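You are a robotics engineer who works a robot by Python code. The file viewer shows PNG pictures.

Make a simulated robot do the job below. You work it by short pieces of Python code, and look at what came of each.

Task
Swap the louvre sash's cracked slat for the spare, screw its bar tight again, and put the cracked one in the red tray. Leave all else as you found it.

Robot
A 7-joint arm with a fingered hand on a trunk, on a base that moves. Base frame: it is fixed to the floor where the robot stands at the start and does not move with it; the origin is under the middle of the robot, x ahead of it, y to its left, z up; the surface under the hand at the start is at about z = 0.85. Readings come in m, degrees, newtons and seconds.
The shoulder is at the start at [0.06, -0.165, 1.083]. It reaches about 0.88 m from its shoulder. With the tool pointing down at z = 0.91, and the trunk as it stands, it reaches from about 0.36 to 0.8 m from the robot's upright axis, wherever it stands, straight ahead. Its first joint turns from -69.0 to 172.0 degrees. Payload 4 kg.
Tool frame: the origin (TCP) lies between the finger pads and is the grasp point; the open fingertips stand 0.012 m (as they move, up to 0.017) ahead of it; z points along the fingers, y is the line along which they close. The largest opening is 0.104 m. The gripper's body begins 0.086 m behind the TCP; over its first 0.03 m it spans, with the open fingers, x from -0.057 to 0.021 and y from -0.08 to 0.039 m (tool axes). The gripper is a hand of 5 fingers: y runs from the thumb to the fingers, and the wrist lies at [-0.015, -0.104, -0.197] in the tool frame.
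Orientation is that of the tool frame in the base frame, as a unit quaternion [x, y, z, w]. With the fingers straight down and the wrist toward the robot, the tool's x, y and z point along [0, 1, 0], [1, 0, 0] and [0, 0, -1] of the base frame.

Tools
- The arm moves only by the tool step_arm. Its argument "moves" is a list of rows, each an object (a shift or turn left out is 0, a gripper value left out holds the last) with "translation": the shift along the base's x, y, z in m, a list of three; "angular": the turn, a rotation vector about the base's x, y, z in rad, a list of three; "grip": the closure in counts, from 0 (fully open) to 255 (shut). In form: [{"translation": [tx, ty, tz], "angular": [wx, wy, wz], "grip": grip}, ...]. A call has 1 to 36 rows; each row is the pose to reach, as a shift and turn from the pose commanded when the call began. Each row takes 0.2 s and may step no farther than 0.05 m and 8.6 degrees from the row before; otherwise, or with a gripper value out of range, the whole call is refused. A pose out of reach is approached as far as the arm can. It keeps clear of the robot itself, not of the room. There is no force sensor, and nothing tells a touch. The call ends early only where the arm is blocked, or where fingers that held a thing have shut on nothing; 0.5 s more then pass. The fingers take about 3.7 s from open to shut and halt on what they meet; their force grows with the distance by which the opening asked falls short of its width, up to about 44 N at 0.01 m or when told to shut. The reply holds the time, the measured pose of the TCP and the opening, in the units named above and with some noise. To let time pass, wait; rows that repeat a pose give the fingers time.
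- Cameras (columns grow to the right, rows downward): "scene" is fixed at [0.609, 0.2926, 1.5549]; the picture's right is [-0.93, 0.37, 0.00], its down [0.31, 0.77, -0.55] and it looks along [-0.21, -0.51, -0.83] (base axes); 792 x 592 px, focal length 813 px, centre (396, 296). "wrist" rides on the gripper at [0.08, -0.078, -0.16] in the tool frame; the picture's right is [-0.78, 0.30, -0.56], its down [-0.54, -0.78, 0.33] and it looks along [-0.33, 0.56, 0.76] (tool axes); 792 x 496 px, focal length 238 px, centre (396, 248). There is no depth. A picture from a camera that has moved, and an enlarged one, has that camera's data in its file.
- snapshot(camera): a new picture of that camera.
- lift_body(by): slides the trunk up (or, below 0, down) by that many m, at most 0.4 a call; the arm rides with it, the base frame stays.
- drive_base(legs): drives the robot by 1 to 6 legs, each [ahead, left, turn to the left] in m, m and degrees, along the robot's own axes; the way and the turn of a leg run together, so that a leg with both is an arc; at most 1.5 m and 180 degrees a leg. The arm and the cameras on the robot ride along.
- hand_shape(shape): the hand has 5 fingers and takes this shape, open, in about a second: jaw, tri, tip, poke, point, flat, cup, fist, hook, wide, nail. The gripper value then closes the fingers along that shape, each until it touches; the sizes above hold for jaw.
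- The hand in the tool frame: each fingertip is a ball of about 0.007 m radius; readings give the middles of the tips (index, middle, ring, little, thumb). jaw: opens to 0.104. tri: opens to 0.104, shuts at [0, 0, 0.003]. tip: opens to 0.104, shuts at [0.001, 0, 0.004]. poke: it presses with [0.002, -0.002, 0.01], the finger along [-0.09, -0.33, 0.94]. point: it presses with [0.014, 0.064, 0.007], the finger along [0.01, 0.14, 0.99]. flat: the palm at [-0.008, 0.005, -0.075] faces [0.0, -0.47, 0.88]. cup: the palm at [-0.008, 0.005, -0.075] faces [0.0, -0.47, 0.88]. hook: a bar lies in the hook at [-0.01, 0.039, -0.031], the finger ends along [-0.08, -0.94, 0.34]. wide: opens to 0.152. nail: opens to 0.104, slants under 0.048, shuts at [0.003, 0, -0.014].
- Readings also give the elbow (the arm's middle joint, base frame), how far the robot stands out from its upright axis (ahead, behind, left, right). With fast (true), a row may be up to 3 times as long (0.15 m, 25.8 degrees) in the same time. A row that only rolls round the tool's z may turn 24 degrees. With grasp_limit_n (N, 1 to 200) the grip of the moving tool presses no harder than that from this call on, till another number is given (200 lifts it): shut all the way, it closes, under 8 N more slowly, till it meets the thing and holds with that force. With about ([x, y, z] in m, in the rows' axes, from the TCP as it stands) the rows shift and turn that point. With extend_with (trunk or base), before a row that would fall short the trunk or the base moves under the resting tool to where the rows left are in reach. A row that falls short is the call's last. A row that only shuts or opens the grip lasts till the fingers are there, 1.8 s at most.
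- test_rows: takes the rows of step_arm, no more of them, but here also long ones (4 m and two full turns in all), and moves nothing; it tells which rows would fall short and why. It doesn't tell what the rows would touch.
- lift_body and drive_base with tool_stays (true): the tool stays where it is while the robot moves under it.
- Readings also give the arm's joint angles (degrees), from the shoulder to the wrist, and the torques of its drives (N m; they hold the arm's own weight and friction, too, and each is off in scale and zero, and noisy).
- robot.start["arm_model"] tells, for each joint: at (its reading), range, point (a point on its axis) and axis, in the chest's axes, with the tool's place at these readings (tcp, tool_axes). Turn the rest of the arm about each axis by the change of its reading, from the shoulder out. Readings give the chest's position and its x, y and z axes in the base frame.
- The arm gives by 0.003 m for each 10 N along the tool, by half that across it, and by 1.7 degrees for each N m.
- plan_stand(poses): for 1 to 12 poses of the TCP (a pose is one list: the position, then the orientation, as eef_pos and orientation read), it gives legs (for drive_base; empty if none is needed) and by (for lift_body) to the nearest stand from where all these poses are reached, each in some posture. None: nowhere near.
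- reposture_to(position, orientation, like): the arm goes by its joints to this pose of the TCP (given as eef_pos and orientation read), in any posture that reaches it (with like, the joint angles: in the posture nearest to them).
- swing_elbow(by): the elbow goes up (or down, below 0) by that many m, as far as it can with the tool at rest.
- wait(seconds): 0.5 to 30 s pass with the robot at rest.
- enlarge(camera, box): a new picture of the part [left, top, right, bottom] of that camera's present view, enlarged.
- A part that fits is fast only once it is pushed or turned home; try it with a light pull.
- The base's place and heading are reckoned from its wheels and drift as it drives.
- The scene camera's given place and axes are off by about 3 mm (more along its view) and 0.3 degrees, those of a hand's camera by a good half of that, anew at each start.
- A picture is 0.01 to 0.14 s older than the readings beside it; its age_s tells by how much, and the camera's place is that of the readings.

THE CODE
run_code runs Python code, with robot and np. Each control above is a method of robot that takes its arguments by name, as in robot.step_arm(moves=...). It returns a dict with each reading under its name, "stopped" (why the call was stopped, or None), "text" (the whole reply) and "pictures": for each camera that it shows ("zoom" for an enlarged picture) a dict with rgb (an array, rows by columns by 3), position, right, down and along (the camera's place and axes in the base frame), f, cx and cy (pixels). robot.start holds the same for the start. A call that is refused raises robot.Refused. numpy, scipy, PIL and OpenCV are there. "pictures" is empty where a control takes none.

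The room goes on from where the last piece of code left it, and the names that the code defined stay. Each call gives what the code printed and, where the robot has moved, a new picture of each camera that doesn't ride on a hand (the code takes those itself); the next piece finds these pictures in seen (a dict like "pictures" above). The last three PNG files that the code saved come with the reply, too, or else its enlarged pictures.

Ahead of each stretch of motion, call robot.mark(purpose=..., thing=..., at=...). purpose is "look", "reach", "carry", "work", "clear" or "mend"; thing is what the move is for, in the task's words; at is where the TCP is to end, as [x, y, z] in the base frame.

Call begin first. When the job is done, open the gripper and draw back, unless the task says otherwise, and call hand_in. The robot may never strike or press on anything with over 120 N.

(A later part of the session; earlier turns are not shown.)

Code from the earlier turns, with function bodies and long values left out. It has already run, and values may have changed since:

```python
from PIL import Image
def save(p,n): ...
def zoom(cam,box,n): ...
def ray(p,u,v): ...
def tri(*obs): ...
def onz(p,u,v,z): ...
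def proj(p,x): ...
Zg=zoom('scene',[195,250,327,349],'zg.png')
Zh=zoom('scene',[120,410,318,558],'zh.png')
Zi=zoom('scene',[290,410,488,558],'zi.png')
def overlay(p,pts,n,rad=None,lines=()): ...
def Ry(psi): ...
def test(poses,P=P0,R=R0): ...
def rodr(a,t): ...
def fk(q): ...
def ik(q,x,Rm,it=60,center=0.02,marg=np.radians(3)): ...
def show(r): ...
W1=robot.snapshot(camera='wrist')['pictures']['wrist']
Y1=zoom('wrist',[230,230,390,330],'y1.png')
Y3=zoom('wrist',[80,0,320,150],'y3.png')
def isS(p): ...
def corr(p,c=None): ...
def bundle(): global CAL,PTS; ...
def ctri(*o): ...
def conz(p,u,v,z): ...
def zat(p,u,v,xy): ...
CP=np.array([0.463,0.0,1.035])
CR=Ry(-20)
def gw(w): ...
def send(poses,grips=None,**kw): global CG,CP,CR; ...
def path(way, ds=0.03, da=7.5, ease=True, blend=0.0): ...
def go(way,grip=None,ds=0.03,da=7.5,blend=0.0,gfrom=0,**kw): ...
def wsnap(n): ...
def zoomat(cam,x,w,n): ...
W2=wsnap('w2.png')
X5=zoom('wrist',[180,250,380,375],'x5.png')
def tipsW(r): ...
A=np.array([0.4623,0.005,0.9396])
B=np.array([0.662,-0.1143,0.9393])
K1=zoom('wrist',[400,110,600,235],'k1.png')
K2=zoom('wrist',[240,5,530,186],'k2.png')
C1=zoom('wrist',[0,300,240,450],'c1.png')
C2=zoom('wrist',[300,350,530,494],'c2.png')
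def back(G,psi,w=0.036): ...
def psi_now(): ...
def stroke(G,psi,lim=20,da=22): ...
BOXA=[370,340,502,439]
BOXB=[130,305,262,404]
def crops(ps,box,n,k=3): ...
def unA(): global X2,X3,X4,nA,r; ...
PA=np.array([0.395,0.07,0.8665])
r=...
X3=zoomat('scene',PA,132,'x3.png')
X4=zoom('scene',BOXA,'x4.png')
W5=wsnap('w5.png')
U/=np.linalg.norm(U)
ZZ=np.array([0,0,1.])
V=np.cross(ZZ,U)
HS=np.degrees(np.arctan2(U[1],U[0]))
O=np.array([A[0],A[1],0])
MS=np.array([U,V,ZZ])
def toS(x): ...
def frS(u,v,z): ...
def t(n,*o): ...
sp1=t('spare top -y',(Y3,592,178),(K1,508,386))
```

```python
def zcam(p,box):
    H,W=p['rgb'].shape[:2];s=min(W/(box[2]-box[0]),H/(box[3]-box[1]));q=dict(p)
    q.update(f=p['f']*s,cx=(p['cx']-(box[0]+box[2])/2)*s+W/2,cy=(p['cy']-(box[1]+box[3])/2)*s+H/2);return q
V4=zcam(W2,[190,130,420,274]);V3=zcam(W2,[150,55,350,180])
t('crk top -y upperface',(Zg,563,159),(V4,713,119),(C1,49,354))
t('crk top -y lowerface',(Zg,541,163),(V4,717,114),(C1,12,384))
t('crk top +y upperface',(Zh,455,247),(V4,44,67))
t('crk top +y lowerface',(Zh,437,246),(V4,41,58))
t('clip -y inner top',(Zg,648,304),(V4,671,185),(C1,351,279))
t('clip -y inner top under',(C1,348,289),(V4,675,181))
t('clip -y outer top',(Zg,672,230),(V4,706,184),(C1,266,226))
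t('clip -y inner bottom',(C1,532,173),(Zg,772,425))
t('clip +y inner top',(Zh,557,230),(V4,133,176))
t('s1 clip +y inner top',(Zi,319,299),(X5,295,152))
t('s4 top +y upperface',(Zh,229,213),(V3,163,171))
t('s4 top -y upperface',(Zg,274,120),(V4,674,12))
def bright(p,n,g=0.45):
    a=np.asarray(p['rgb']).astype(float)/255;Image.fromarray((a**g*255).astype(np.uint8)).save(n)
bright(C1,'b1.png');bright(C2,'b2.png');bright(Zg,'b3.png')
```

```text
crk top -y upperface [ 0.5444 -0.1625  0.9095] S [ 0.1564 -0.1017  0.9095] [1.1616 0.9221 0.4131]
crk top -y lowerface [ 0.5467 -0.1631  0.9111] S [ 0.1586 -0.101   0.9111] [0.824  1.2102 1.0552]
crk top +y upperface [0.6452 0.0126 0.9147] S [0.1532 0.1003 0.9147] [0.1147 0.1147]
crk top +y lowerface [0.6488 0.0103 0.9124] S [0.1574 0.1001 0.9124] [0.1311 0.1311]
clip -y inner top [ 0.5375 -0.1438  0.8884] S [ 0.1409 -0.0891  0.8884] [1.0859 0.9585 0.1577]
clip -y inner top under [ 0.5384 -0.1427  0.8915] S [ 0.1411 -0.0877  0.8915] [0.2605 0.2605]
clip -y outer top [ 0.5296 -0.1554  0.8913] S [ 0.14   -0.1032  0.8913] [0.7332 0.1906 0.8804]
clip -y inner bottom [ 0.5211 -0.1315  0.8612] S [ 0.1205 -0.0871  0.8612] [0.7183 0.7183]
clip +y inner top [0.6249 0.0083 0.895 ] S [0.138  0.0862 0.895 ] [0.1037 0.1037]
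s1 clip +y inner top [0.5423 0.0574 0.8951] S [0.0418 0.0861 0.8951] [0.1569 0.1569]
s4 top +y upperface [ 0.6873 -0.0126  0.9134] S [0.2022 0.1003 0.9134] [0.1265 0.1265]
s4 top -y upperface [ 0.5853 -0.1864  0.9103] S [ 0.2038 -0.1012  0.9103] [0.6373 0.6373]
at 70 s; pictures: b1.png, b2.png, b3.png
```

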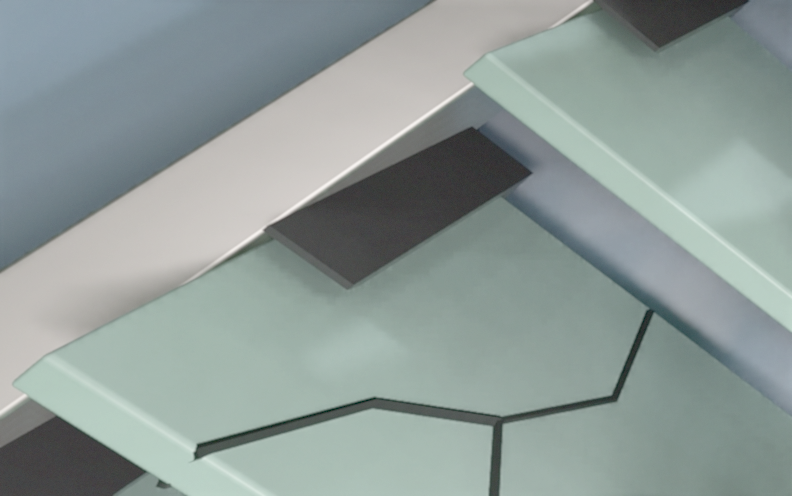

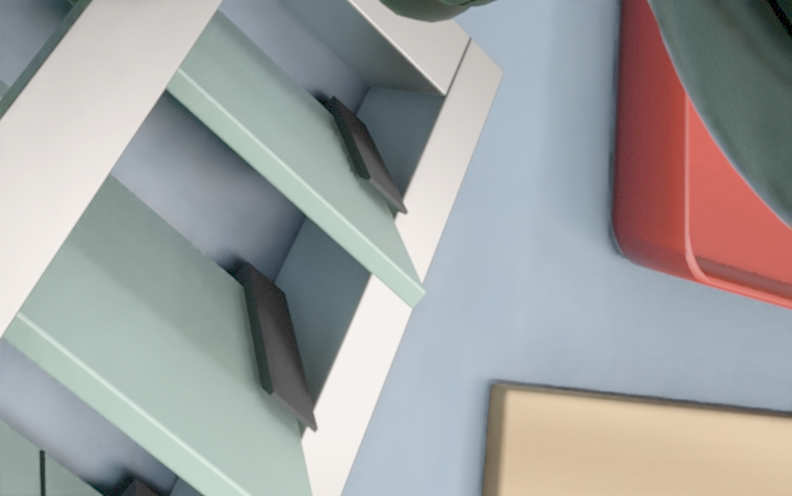

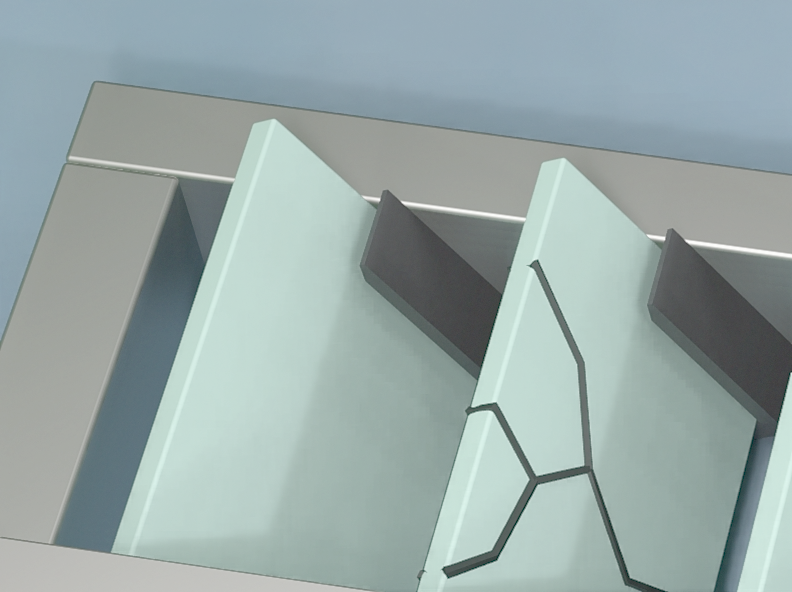

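```python
robot.mark(purpose='clear',thing='near nut of the bar',at=[PA[0],PA[1],0.93])
r=send([(CP,CR)],[gw(0.042)])
X2=zoomat('wrist',PA,132,'x2.png')
GB=np.array([B[0],B[1],0.938])
robot.mark(purpose='reach',thing='far nut of the bar',at=GB.tolist())
r=go([(PA+[0,0,0.03],Ry(85),0.02),([0.41,0.06,0.985],Ry(50)),([B[0]-0.02,B[1]+0.01,0.99],Ry(-60)),(GB+[0,0,0.013],Ry(-77),0.02)],blend=1.2,da=8.3)
W6=wsnap('w6.png');B1=zoomat('wrist',B,160,'x1.png');NA=zoomat('scene',PA,132,'x3.png')
```

```text
t 71.8 pos [0.3955, 0.0688, 0.8668] psi 90.1 z [-0.004 -0.002 -1.   ] w 0.0413 stopped None
  q [106.4, 32.7, -111.7, 118.4, 104.6, -36.2, -12.9] tau [15.23, -0.02, 7.64, -0.63, 0.04, 0.68, 0.05] elbow [0.3461, -0.3331, 1.1608] chest [0.0025, -0.0008, 1.0827]
t 77.1 pos [0.6609, -0.1141, 0.9505] psi -77.0 z [-0.0022  0.0018 -1.    ] w 0.0413 stopped None
  q [114.1, 10.3, -124.3, 63.1, 93.1, -95.7, 120.6] tau [20.37, 1.2, 5.28, -4.12, -0.67, -0.35, 0.01] elbow [0.3736, -0.2102, 1.2097] chest [0.004, -0.0016, 1.0815]
at 77 s; pictures: scene, w6.png, x1.png, x3.png
```

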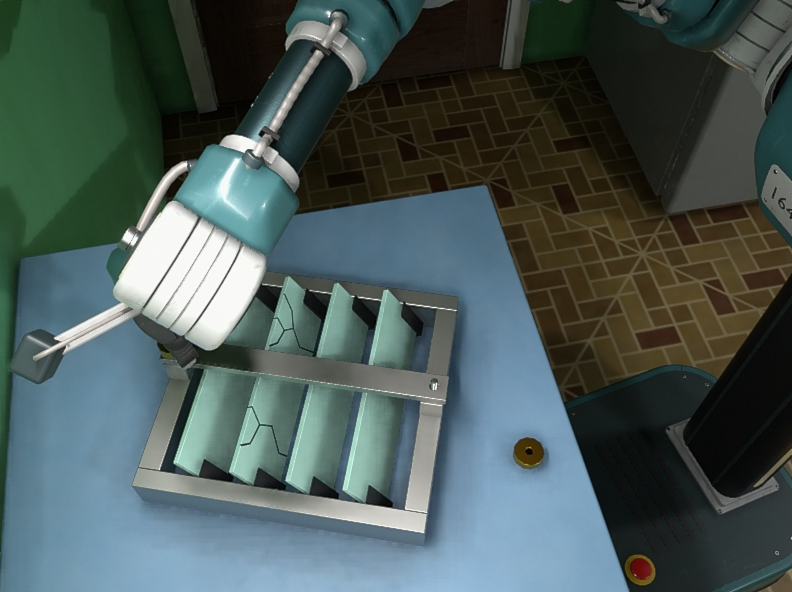

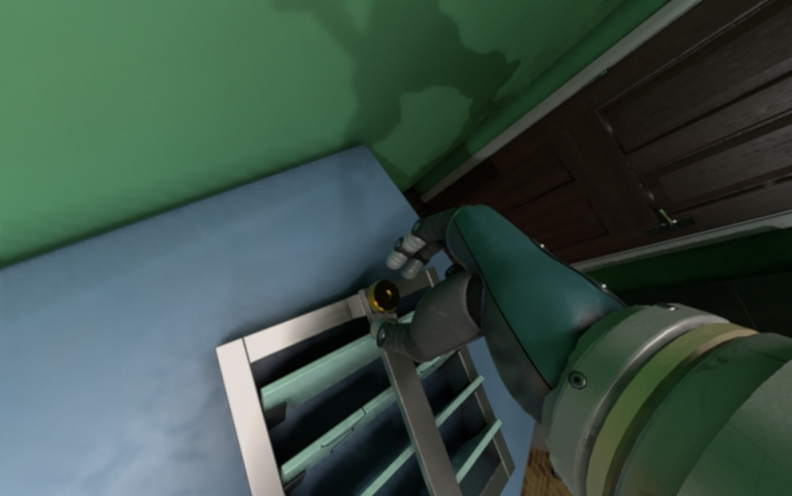

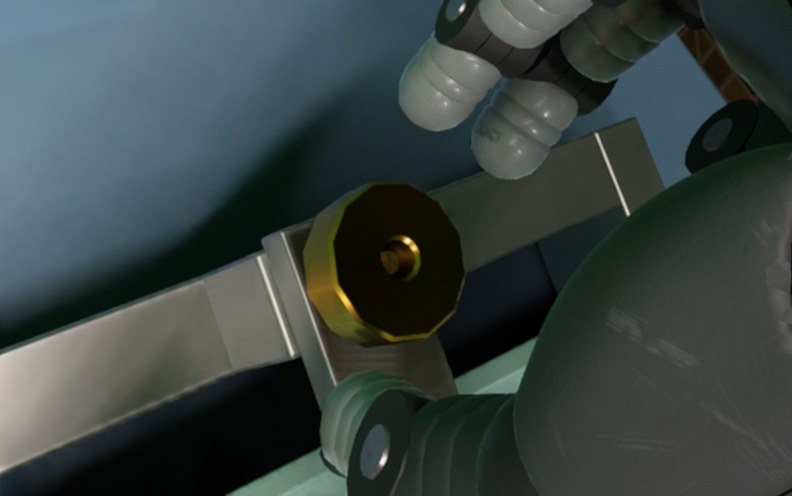

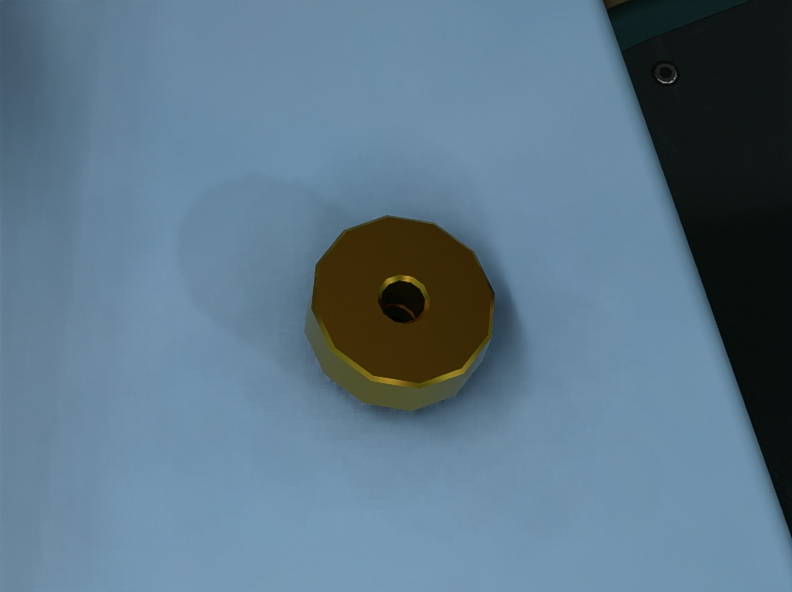

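```python
NAw=X2
print(conz(B1,400,257,0.9394),B)
D1=zoom('wrist',[225,365,435,496],'d1.png');bright(D1,'d1.png',0.5)
D2=zoom('wrist',[400,345,580,458],'d2.png');bright(D2,'d2.png',0.5)
print(test([(GB,Ry(a)) for a in (-85,-92,-100,-107)],CP,CR)['text'])
print(test([(GB,Ry(a)) for a in (-45,0,45,90,103,110,118)],CP,CR)['text'])
save(NAw,'naw.png')
```

```text
[ 0.6609 -0.114   0.9394] [ 0.662  -0.1143  0.9393]
every row is in reach
fingertips at the last pose, as now bent (base frame): [[0.662, -0.144, 0.934], [0.646, -0.139, 0.934], [0.64, -0.1, 0.993], [0.629, -0.095, 1.0], [0.67, -0.087, 0.935]]
would fall short: row 5, 6, 7 (row 5: joint 3, 6 at its end (1 is at the shoulder); short by 0.001 m and 135.0 degrees; no clear posture reaches the last pose from here; it does with the base 0.1 m ahead and 0.0 to the left; it does with the tool turned by [14.0, -26.0, 0.0] degrees about the base axes; with extend_with the robot looks for a place from which the rows are in reach)
fingertips at the last pose, as now bent (base frame): [[0.641, -0.094, 0.934], [0.656, -0.086, 0.934], [0.687, -0.109, 0.993], [0.699, -0.105, 1.0], [0.676, -0.14, 0.935]]
at 77 s; pictures: scene, d1.png, d2.png, naw.png
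```

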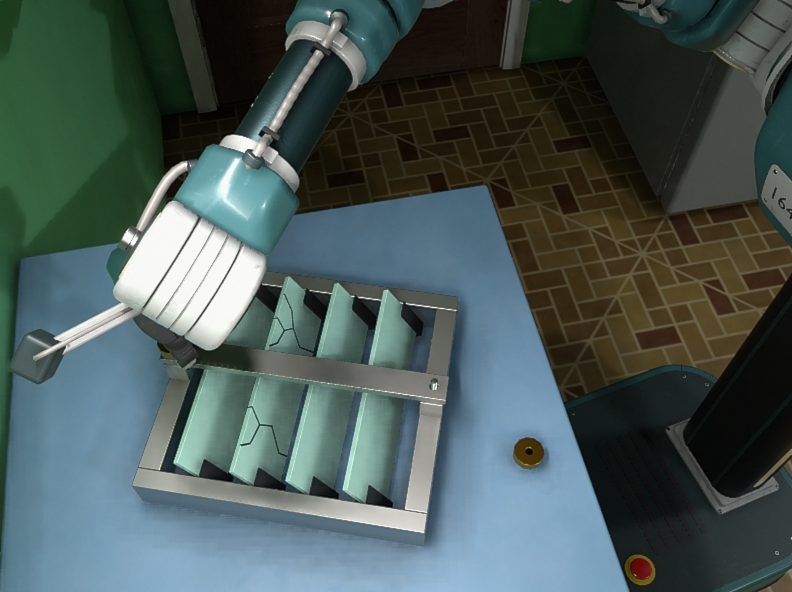

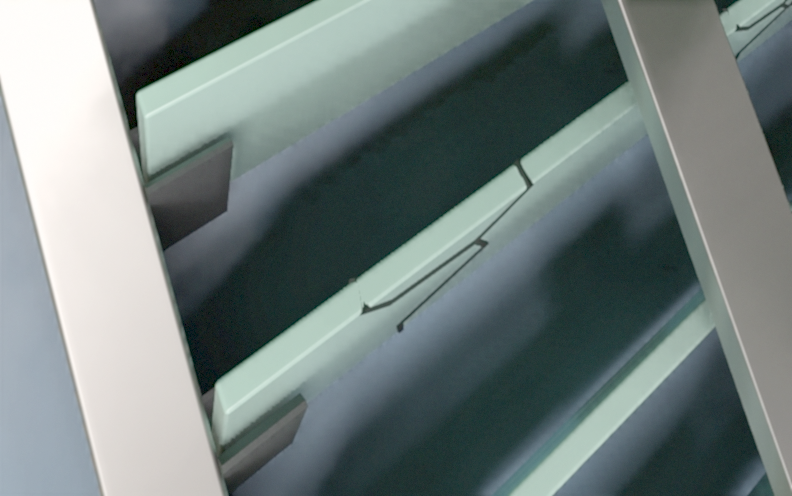

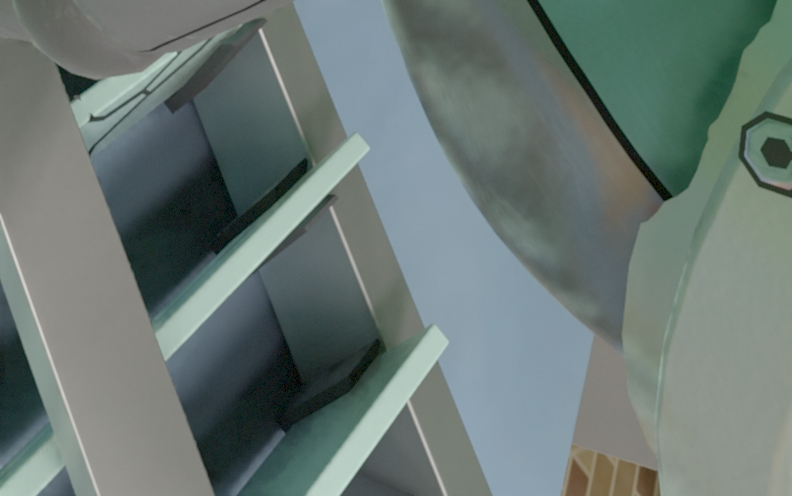

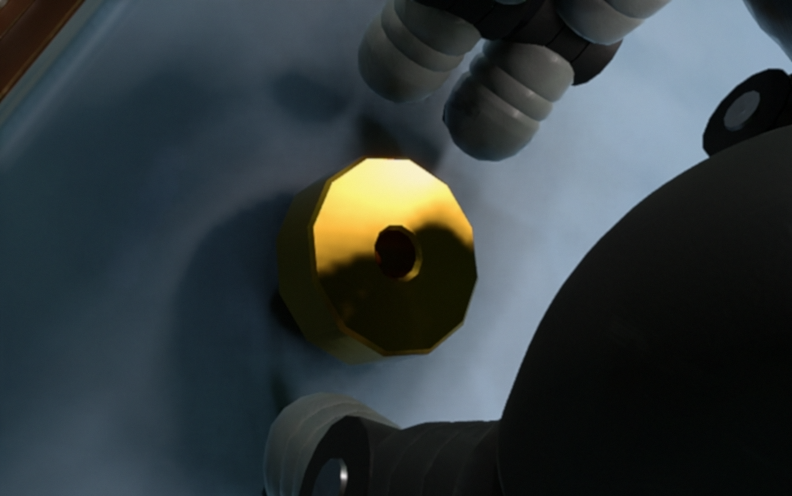

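```python
def test(poses,P=None,R=None):
    P=CP if P is None else P;R=CR if R is None else R
    rows=[];prev=np.zeros(3)
    for p,r_ in poses:
        v=(r_*R.inv()).as_rotvec();n=np.linalg.norm(v)
        if n>1e-6:
            w=v*(1-2*np.pi/n)
            if np.linalg.norm(w-prev)<np.linalg.norm(v-prev):v=w
        prev=v;rows.append({'translation':(np.array(p)-P).tolist(),'angular':v.tolist()})
    return robot.test_rows(moves=rows)
print(test([(GB,Ry(a)) for a in (-107,-45,0,45,90,103,110,118)])['text'])
t('nutA on table',(NAw,398,253),(NA,403,299))
for q_ in ((NA,[(388,215),(435,223),(474,251),(495,292),(490,335),(464,370),(420,388),(372,381),(332,351),(312,309),(316,265),(343,231)]),):
    X=np.array([conz(q_[0],*p,0.866) for p in q_[1]]);c=X.mean(0);d=X-c;print(c,np.linalg.norm(d,axis=1).mean(),np.degrees(np.arctan2(d[:,1],d[:,0]))%30)
```

```text
every row is in reach
fingertips at the last pose, as now bent (base frame): [[0.641, -0.094, 0.934], [0.656, -0.086, 0.934], [0.687, -0.109, 0.993], [0.699, -0.105, 1.0], [0.676, -0.14, 0.935]]
nutA on table [0.3944 0.0701 0.8663] S [-0.0917  0.021   0.8663] [0.5312 0.5312]
[0.394  0.0706 0.866 ] 0.01395047839287542 [13.0118 13.1504 13.4128 14.0285 14.657  14.5752 13.5442 13.972  13.6813 14.085  14.2579 14.4805]
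at 77 s; pictures: scene
```

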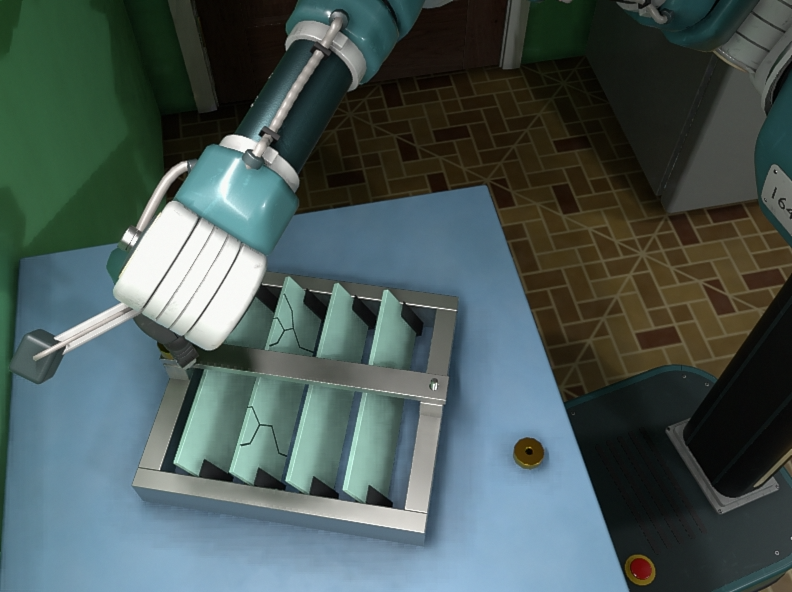

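```python
GB=np.array([0.6615,-0.1142,0.9383])
r=go([(GB,Ry(-107))],ds=0.005,da=8)
robot.mark(purpose='work',thing='far nut of the bar',at=GB.tolist())
X1=zoomat('wrist',B,132,'x1.png')
r=stroke(GB+[0,0,0.0007],103,lim=20,da=18)
X2=zoomat('wrist',B,132,'x2.png');X3=zoom('scene',BOXB,'x3.png');nB=1
```

```text
t 78.6 pos [0.661, -0.1129, 0.9376] psi -107.0 z [-0.0003 -0.002  -1.    ] w 0.0413 stopped None
  q [105.6, 1.4, -123.0, 38.8, 99.5, -110.3, 134.6] tau [22.44, 1.2, 3.62, -3.37, -0.63, -0.52, 0.09] elbow [0.3934, -0.1584, 1.1647] chest [0.0041, -0.0013, 1.0815]
t 82.9 pos [0.6626, -0.1146, 0.9385] psi 102.9 z [ 0.0046  0.0126 -0.9999] w 0.0163 stopped None
  q [94.1, 22.0, -87.2, 36.5, 126.4, -92.9, -85.5] tau [22.87, -2.1, 6.95, 0.89, 1.3, 0.46, -0.04] elbow [0.3833, -0.274, 1.1078] chest [0.0046, -0.0029, 1.0829]
[[0.0081, 0.0159, 0.0037], [-0.0091, 0.0153, 0.0034], [-0.0264, -0.0049, -0.0653], [-0.0369, -0.0054, -0.0713], [0.0008, -0.019, 0.0035]]
at 83 s; pictures: scene, x1.png, x2.png, x3.png
```

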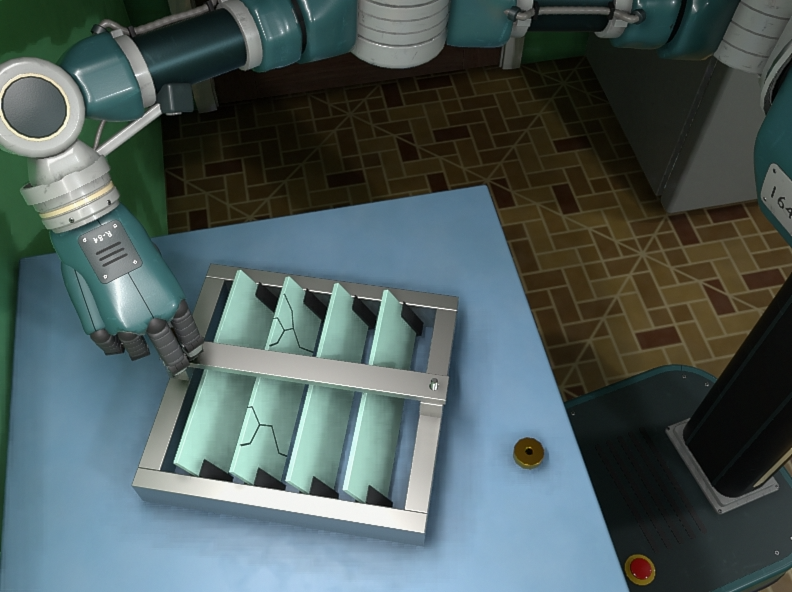

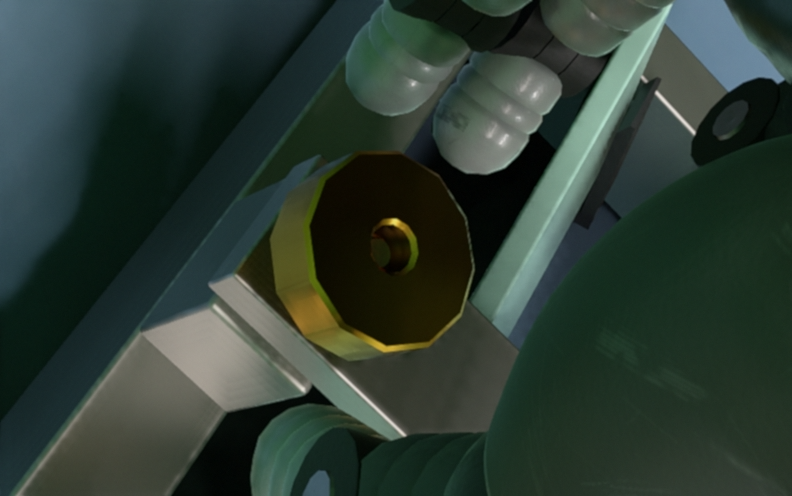

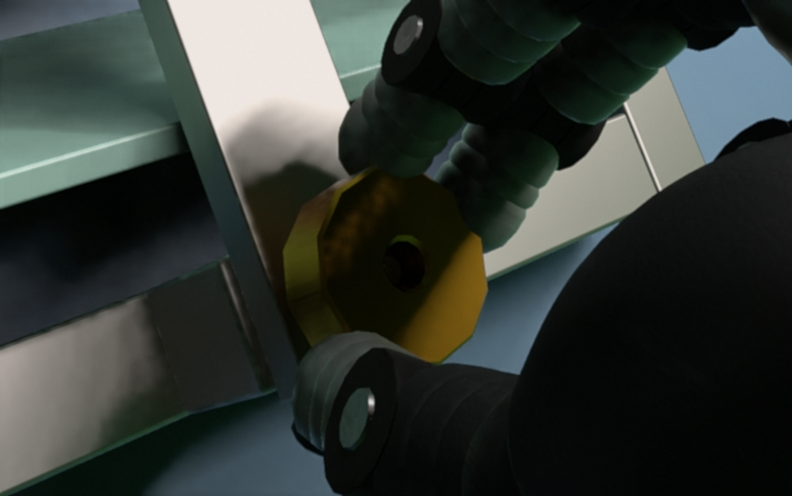

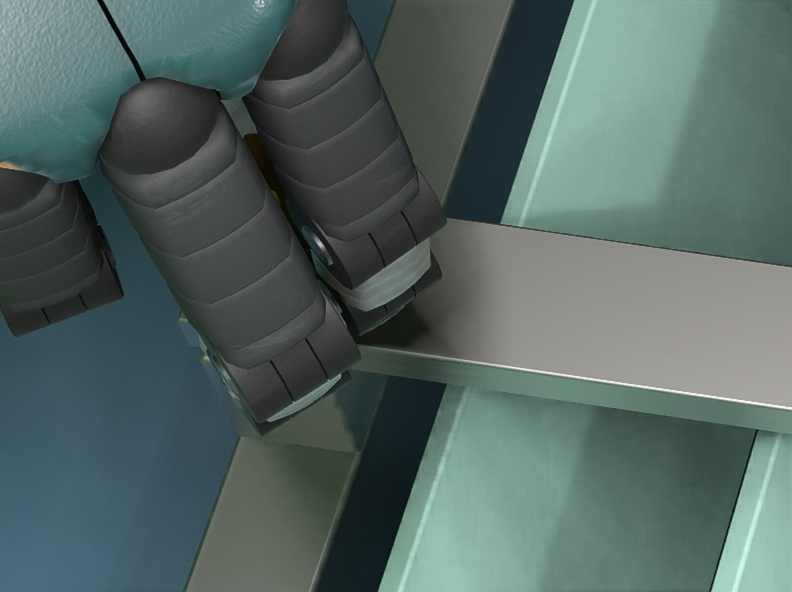

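```python
WB=[330,250,462,333]
SB=[X1]
def unB(bias=0.0008):
    global nB,r
    h=nB*0.00058
    r=back(GB+[0,0,h],-107)
    assert not r['stopped']
    SB.append(zoom('wrist',WB,'x1.png'))
    r=stroke(GB+[0,0,h+bias],103,lim=15,da=20);nB+=1
    assert not r['stopped']
for i in range(3):unB()
crops(SB,(250,130,510,390),'cs.png',1)
X2=zoom('wrist',WB,'x2.png')
```

```text
t 86.8 pos [0.661, -0.1139, 0.9384] psi -107.1 z [ 0.002  -0.0003 -1.    ] w 0.0363 stopped None
  q [104.7, 2.2, -119.4, 39.0, 96.1, -111.5, 134.9] tau [21.53, 0.35, 3.66, -3.58, -0.66, -0.54, -0.03] elbow [0.3902, -0.1594, 1.158] chest [0.0045, -0.0013, 1.0824]
t 90.7 pos [0.6613, -0.1141, 0.9385] psi 102.9 z [ 0.0026  0.0124 -0.9999] w 0.0183 stopped None
  q [92.7, 21.6, -82.9, 36.0, 122.5, -94.3, -85.1] tau [23.17, -0.64, 6.04, 0.47, 0.72, 0.81, -0.07] elbow [0.3813, -0.274, 1.1009] chest [0.004, -0.0021, 1.0825]
[[0.0086, 0.0146, 0.0047], [-0.0098, 0.0151, 0.003], [-0.0251, -0.0042, -0.065], [-0.037, -0.0057, -0.0708], [0.0015, -0.019, 0.0033]]
t 94.4 pos [0.6617, -0.1141, 0.9405] psi -107.5 z [-0.0011  0.0062 -1.    ] w 0.0366 stopped None
  q [101.1, 3.6, -108.1, 38.3, 85.3, -115.7, 134.5] tau [21.93, 0.99, 3.91, -1.87, -0.57, -0.57, 0.01] elbow [0.3964, -0.1676, 1.1438] chest [0.0036, -0.0016, 1.0828]
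t 98.3 pos [0.6616, -0.116, 0.9399] psi 102.7 z [ 0.0066  0.0128 -0.9999] w 0.0208 stopped None
  q [92.9, 21.9, -83.0, 36.4, 122.6, -94.1, -84.8] tau [22.76, -2.33, 6.14, 1.11, 1.24, 0.43, -0.05] elbow [0.382, -0.2748, 1.1013] chest [0.0039, -0.0029, 1.0812]
[[0.009, 0.0165, 0.0031], [-0.0074, 0.0154, 0.003], [-0.0259, -0.0038, -0.0658], [-0.0372, -0.0067, -0.0699], [0.0011, -0.0179, 0.0037]]
t 102.2 pos [0.6615, -0.1138, 0.9393] psi -107.1 z [ 0.0029  0.0056 -1.    ] w 0.0368 stopped None
  q [101.2, 3.6, -108.1, 38.6, 85.2, -115.6, 134.7] tau [21.88, 1.18, 3.55, -1.86, -0.62, -0.54, 0.02] elbow [0.3941, -0.1654, 1.1409] chest [0.0038, -0.0012, 1.0835]
t 106.3 pos [0.6632, -0.1165, 0.9399] psi 103.0 z [ 0.0006  0.0121 -0.9999] w 0.0197 stopped None
  q [93.0, 21.5, -83.2, 35.8, 122.8, -94.4, -85.1] tau [23.44, -2.45, 5.87, 1.78, 1.24, 0.45, 0.04] elbow [0.3832, -0.2701, 1.1016] chest [0.0033, -0.0036, 1.0835]
[[0.009, 0.0167, 0.0036], [-0.0081, 0.0164, 0.0046], [-0.025, -0.0046, -0.0649], [-0.0372, -0.0059, -0.0714], [0.001, -0.018, 0.0027]]
at 106 s; pictures: scene, x1.png, cs.png, x2.png
```

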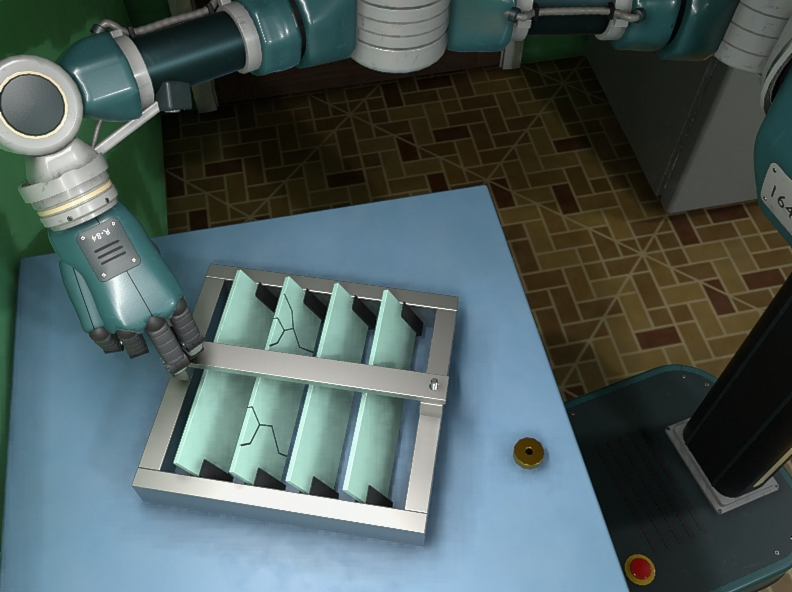

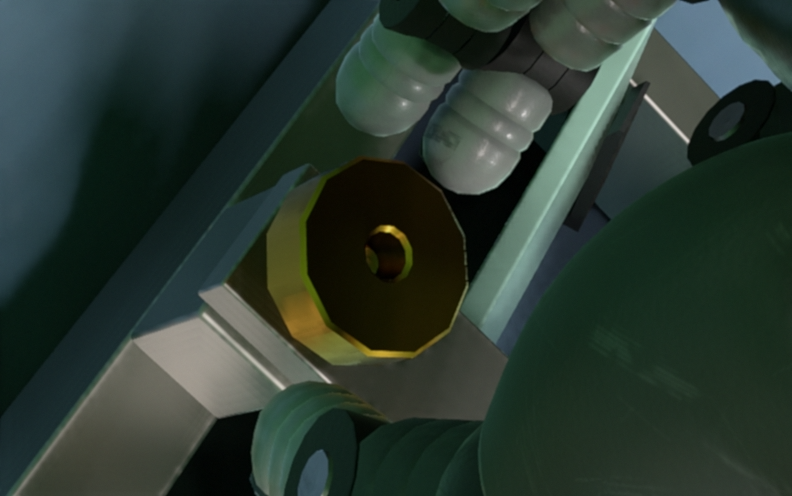

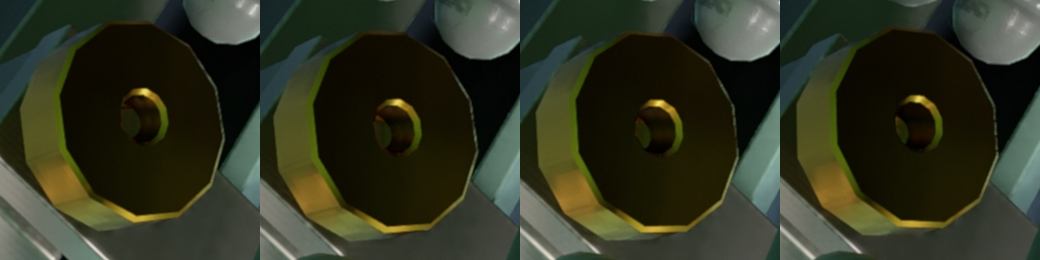

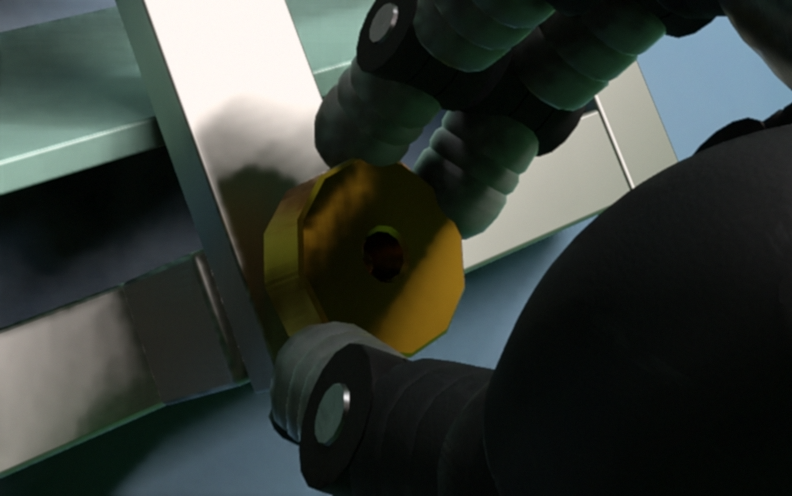

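```python
GB=np.array([0.6617,-0.1147,0.9383])
unB();unB()
E6=zoom('wrist',WB,'e6.png')
unB(0.0027)
E7=zoom('wrist',WB,'e7.png')
crops(SB[-4:],(250,130,510,390),'cs.png',1);save(E6,'e6.png')
```

```text
t 110.2 pos [0.6619, -0.1156, 0.9407] psi -107.4 z [ 0.0023  0.0017 -1.    ] w 0.0367 stopped None
  q [101.1, 3.9, -107.8, 39.1, 84.8, -115.8, 135.0] tau [22.54, 0.51, 4.35, -1.62, -0.46, -0.52, 0.02] elbow [0.3953, -0.1704, 1.1421] chest [0.0033, -0.0005, 1.0835]
t 114.1 pos [0.6626, -0.1146, 0.9415] psi 102.9 z [ 0.0042  0.0166 -0.9999] w 0.0202 stopped None
  q [92.5, 21.5, -81.5, 35.9, 121.5, -94.8, -84.8] tau [24.69, -0.8, 6.29, 1.22, 1.17, 0.63, -0.03] elbow [0.3814, -0.2692, 1.0998] chest [0.0038, -0.003, 1.085]
[[0.0088, 0.0169, 0.0041], [-0.0096, 0.0157, 0.004], [-0.0251, -0.0045, -0.0665], [-0.0366, -0.0046, -0.0695], [0.0007, -0.0186, 0.0027]]
t 117.9 pos [0.6612, -0.1153, 0.9408] psi -107.2 z [ 0.0029  0.0056 -1.    ] w 0.0357 stopped None
  q [101.6, 3.8, -109.0, 39.2, 86.2, -115.3, 135.0] tau [22.67, 0.76, 3.63, -2.23, -0.6, -0.52, 0.01] elbow [0.3922, -0.168, 1.1458] chest [0.004, -0.0006, 1.0839]
t 121.8 pos [0.662, -0.115, 0.9416] psi 103.1 z [-0.0016  0.0139 -0.9999] w 0.02 stopped None
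  q [92.5, 21.3, -81.3, 35.4, 121.2, -95.2, -85.0] tau [23.53, -2.18, 6.32, 1.82, 1.37, 0.19, 0.06] elbow [0.3818, -0.2693, 1.0995] chest [0.0044, -0.0032, 1.0843]
[[0.0093, 0.0168, 0.0035], [-0.0096, 0.0159, 0.004], [-0.0252, -0.0035, -0.0652], [-0.0371, -0.006, -0.0699], [0.0014, -0.0178, 0.0029]]
t 125.7 pos [0.6615, -0.1125, 0.9419] psi -107.1 z [ 0.0006  0.004  -1.    ] w 0.0342 stopped None
  q [101.8, 3.5, -109.4, 38.7, 86.5, -115.2, 134.6] tau [21.93, 0.27, 3.63, -2.51, -0.56, -0.67, 0.0] elbow [0.3964, -0.1648, 1.146] chest [0.0033, -0.0018, 1.0836]
t 129.8 pos [0.6624, -0.1154, 0.9446] psi 103.0 z [ 0.0013  0.0062 -1.    ] w 0.0204 stopped None
  q [93.4, 21.4, -82.5, 35.8, 122.2, -95.0, -84.6] tau [23.12, -1.15, 5.47, 0.98, 0.83, 0.11, 0.06] elbow [0.3831, -0.272, 1.1039] chest [0.0029, -0.0022, 1.0816]
[[0.008, 0.0168, 0.0035], [-0.0084, 0.0169, 0.0039], [-0.0251, -0.0044, -0.0651], [-0.0367, -0.0053, -0.0699], [-0.0013, -0.0178, 0.0028]]
at 130 s; pictures: scene, e7.png, cs.png, e6.png
```

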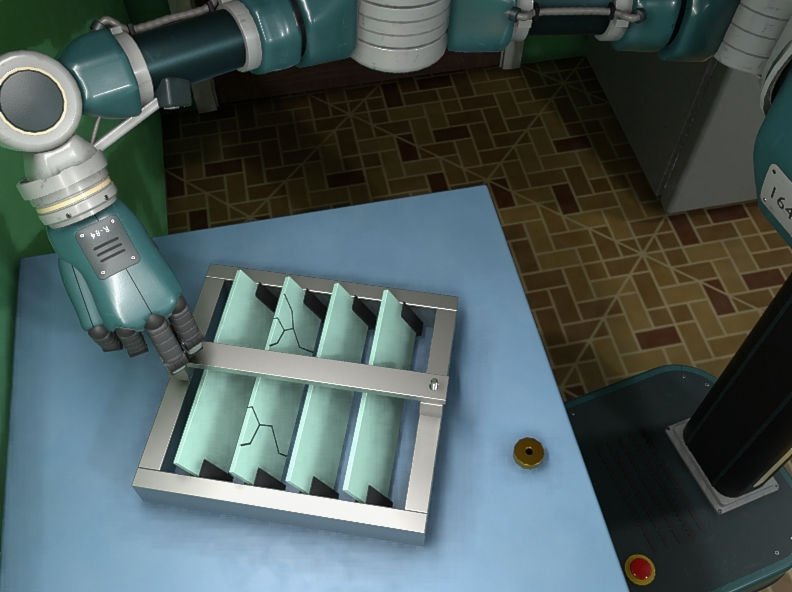

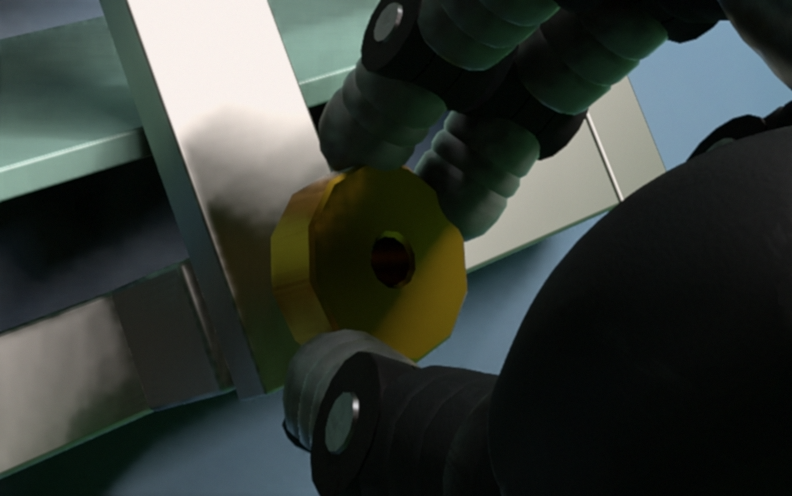

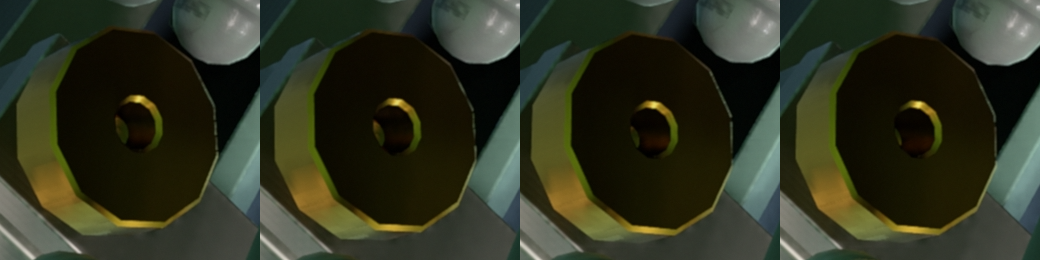

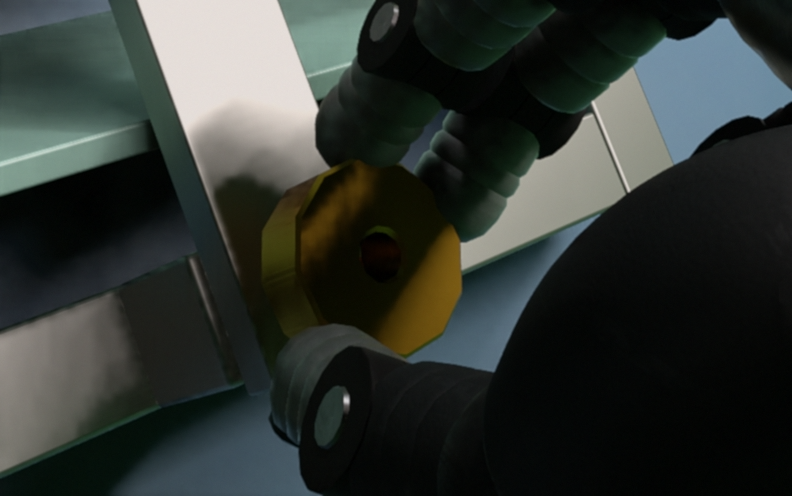

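```python
PB=np.array([0.72,-0.175,0.8655])
robot.mark(purpose='carry',thing='far nut of the bar',at=PB.tolist())
print(test([(GB+[0,0,0.02],Ry(100)),(GB+[0,0,0.034],Ry(90)),([PB[0],PB[1],0.955],Ry(50)),(PB,Ry(40))])['text'])
r=go([(GB+[0,0,0.016],Ry(103))],ds=0.005)
X2=zoom('wrist',WB,'x2.png');X3=zoom('scene',BOXB,'x3.png')
```

```text
every row is in reach
fingertips at the last pose, as now bent (base frame): [[0.728, -0.158, 0.863], [0.739, -0.171, 0.862], [0.733, -0.197, 0.931], [0.74, -0.207, 0.936], [0.707, -0.187, 0.863]]
t 131.8 pos [0.6619, -0.1145, 0.9549] psi 102.9 z [ 0.0015  0.0042 -1.    ] w 0.0201 stopped None
  q [94.2, 21.3, -82.2, 35.6, 121.9, -95.9, -84.0] tau [22.61, -0.52, 5.34, 0.54, 0.68, -0.11, 0.0] elbow [0.3842, -0.2741, 1.1087] chest [0.0029, -0.002, 1.0815]
at 132 s; pictures: scene, x2.png, x3.png
```

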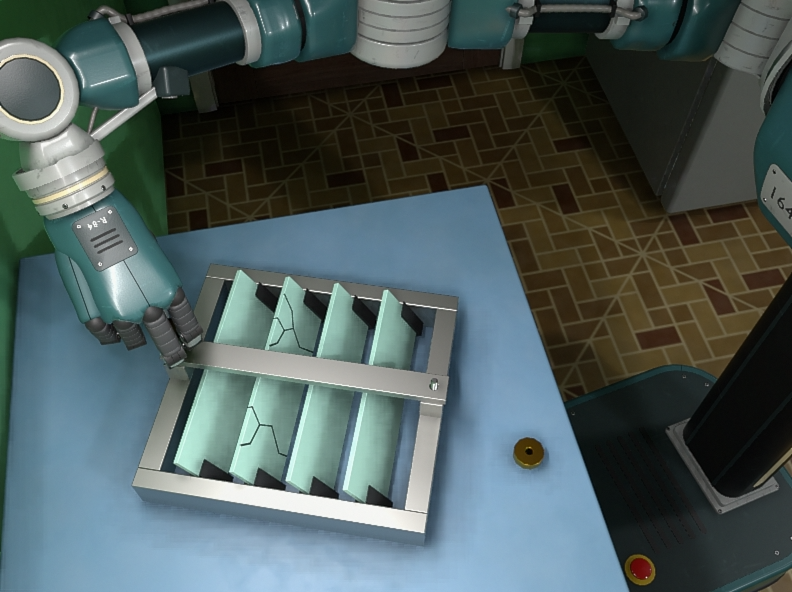

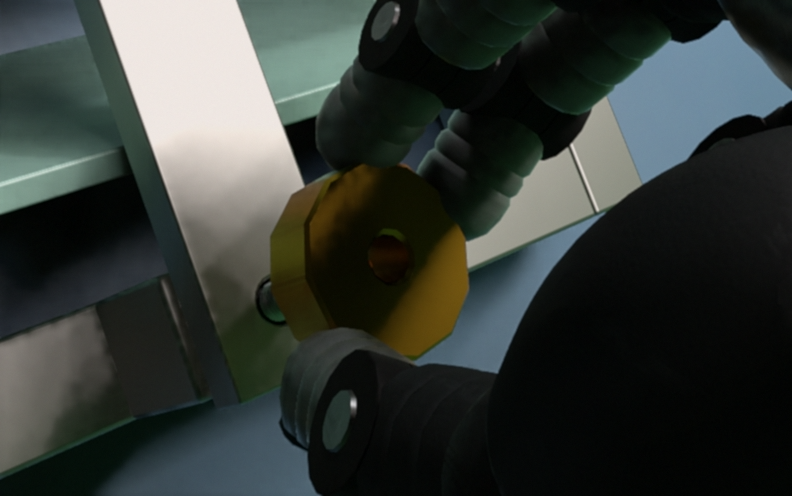

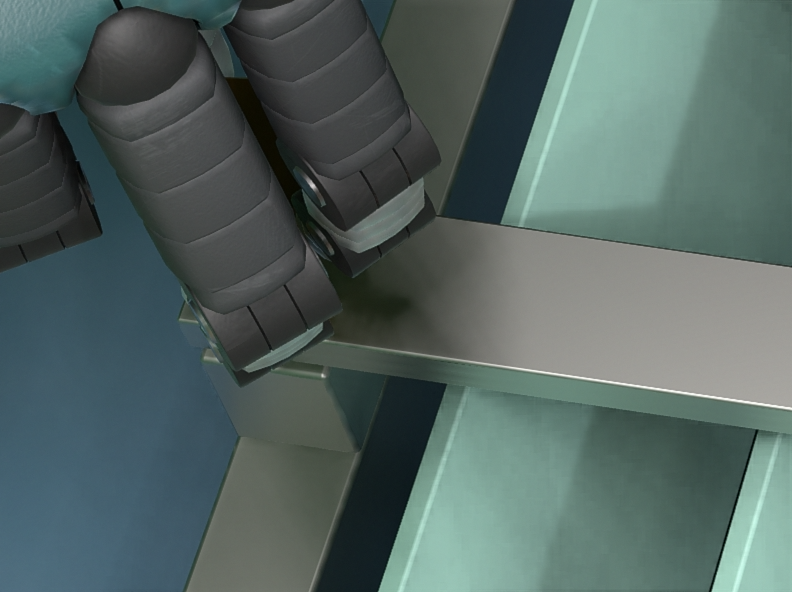

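```python
r=go([(GB+[0.003,-0.003,0.028],Ry(98),0.015),([PB[0],PB[1],0.955],Ry(60)),(PB+[0,0,0.015],Ry(45)),(PB,Ry(45),0.007)],blend=0.8,da=8)
robot.mark(purpose='clear',thing='far nut of the bar',at=[PB[0],PB[1],0.95])
r=send([(CP,CR)],[gw(0.042)])
NBw=zoom('wrist',WB,'x2.png')
BM=frS(0.1163,0,0.9263);PSB=HS+90
robot.mark(purpose='reach',thing='bar',at=BM.tolist())
r=go([(PB+[0,0,0.03],Ry(45),0.02),(PB+[-0.005,0.005,0.115],Ry(50)),(BM+[0.01,-0.005,0.055],Ry(PSB)),(BM+[0,0,0.018],Ry(PSB),0.02)],blend=1.0,da=8.3)
W7=wsnap('w7.png');NB=zoomat('scene',PB,132,'x3.png');SB_bare=zoom('scene',BOXB,'x4.png');print(r['fingertips'])
```

```text
t 135.1 pos [0.7199, -0.1758, 0.8663] psi 45.2 z [-0.0029  0.0034 -1.    ] w 0.0206 stopped None
  q [90.0, 36.0, -93.4, 56.1, 110.2, -54.2, -31.4] tau [20.79, -0.17, 7.43, -0.24, 0.3, 0.53, 0.06] elbow [0.3471, -0.3508, 1.0802] chest [0.0028, -0.0024, 1.0819]
t 136.8 pos [0.7198, -0.1756, 0.8664] psi 45.2 z [-0.0029  0.0034 -1.    ] w 0.0407 stopped None
  q [90.0, 36.0, -93.4, 56.1, 110.2, -54.2, -31.4] tau [21.23, 0.17, 7.21, -0.12, 0.26, 0.55, 0.01] elbow [0.3471, -0.3508, 1.0802] chest [0.0027, -0.0024, 1.0819]
t 140.3 pos [0.5614, -0.0548, 0.945] psi 59.3 z [ 0.0039 -0.0011 -1.    ] w 0.0409 stopped None
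  q [101.8, 45.2, -96.1, 98.5, 103.0, -54.3, -7.8] tau [16.75, -0.6, 9.12, -1.0, 0.13, 0.59, 0.01] elbow [0.3079, -0.3923, 1.1324] chest [0.0025, -0.0033, 1.0828]
[[0.0086, 0.0281, 0.0038], [-0.0089, 0.0284, 0.0036], [-0.0245, -0.0066, -0.0548], [-0.0368, -0.0073, -0.0622], [0.0004, -0.03, 0.0028]]
at 140 s; pictures: scene, w7.png, x3.png, x4.png
```

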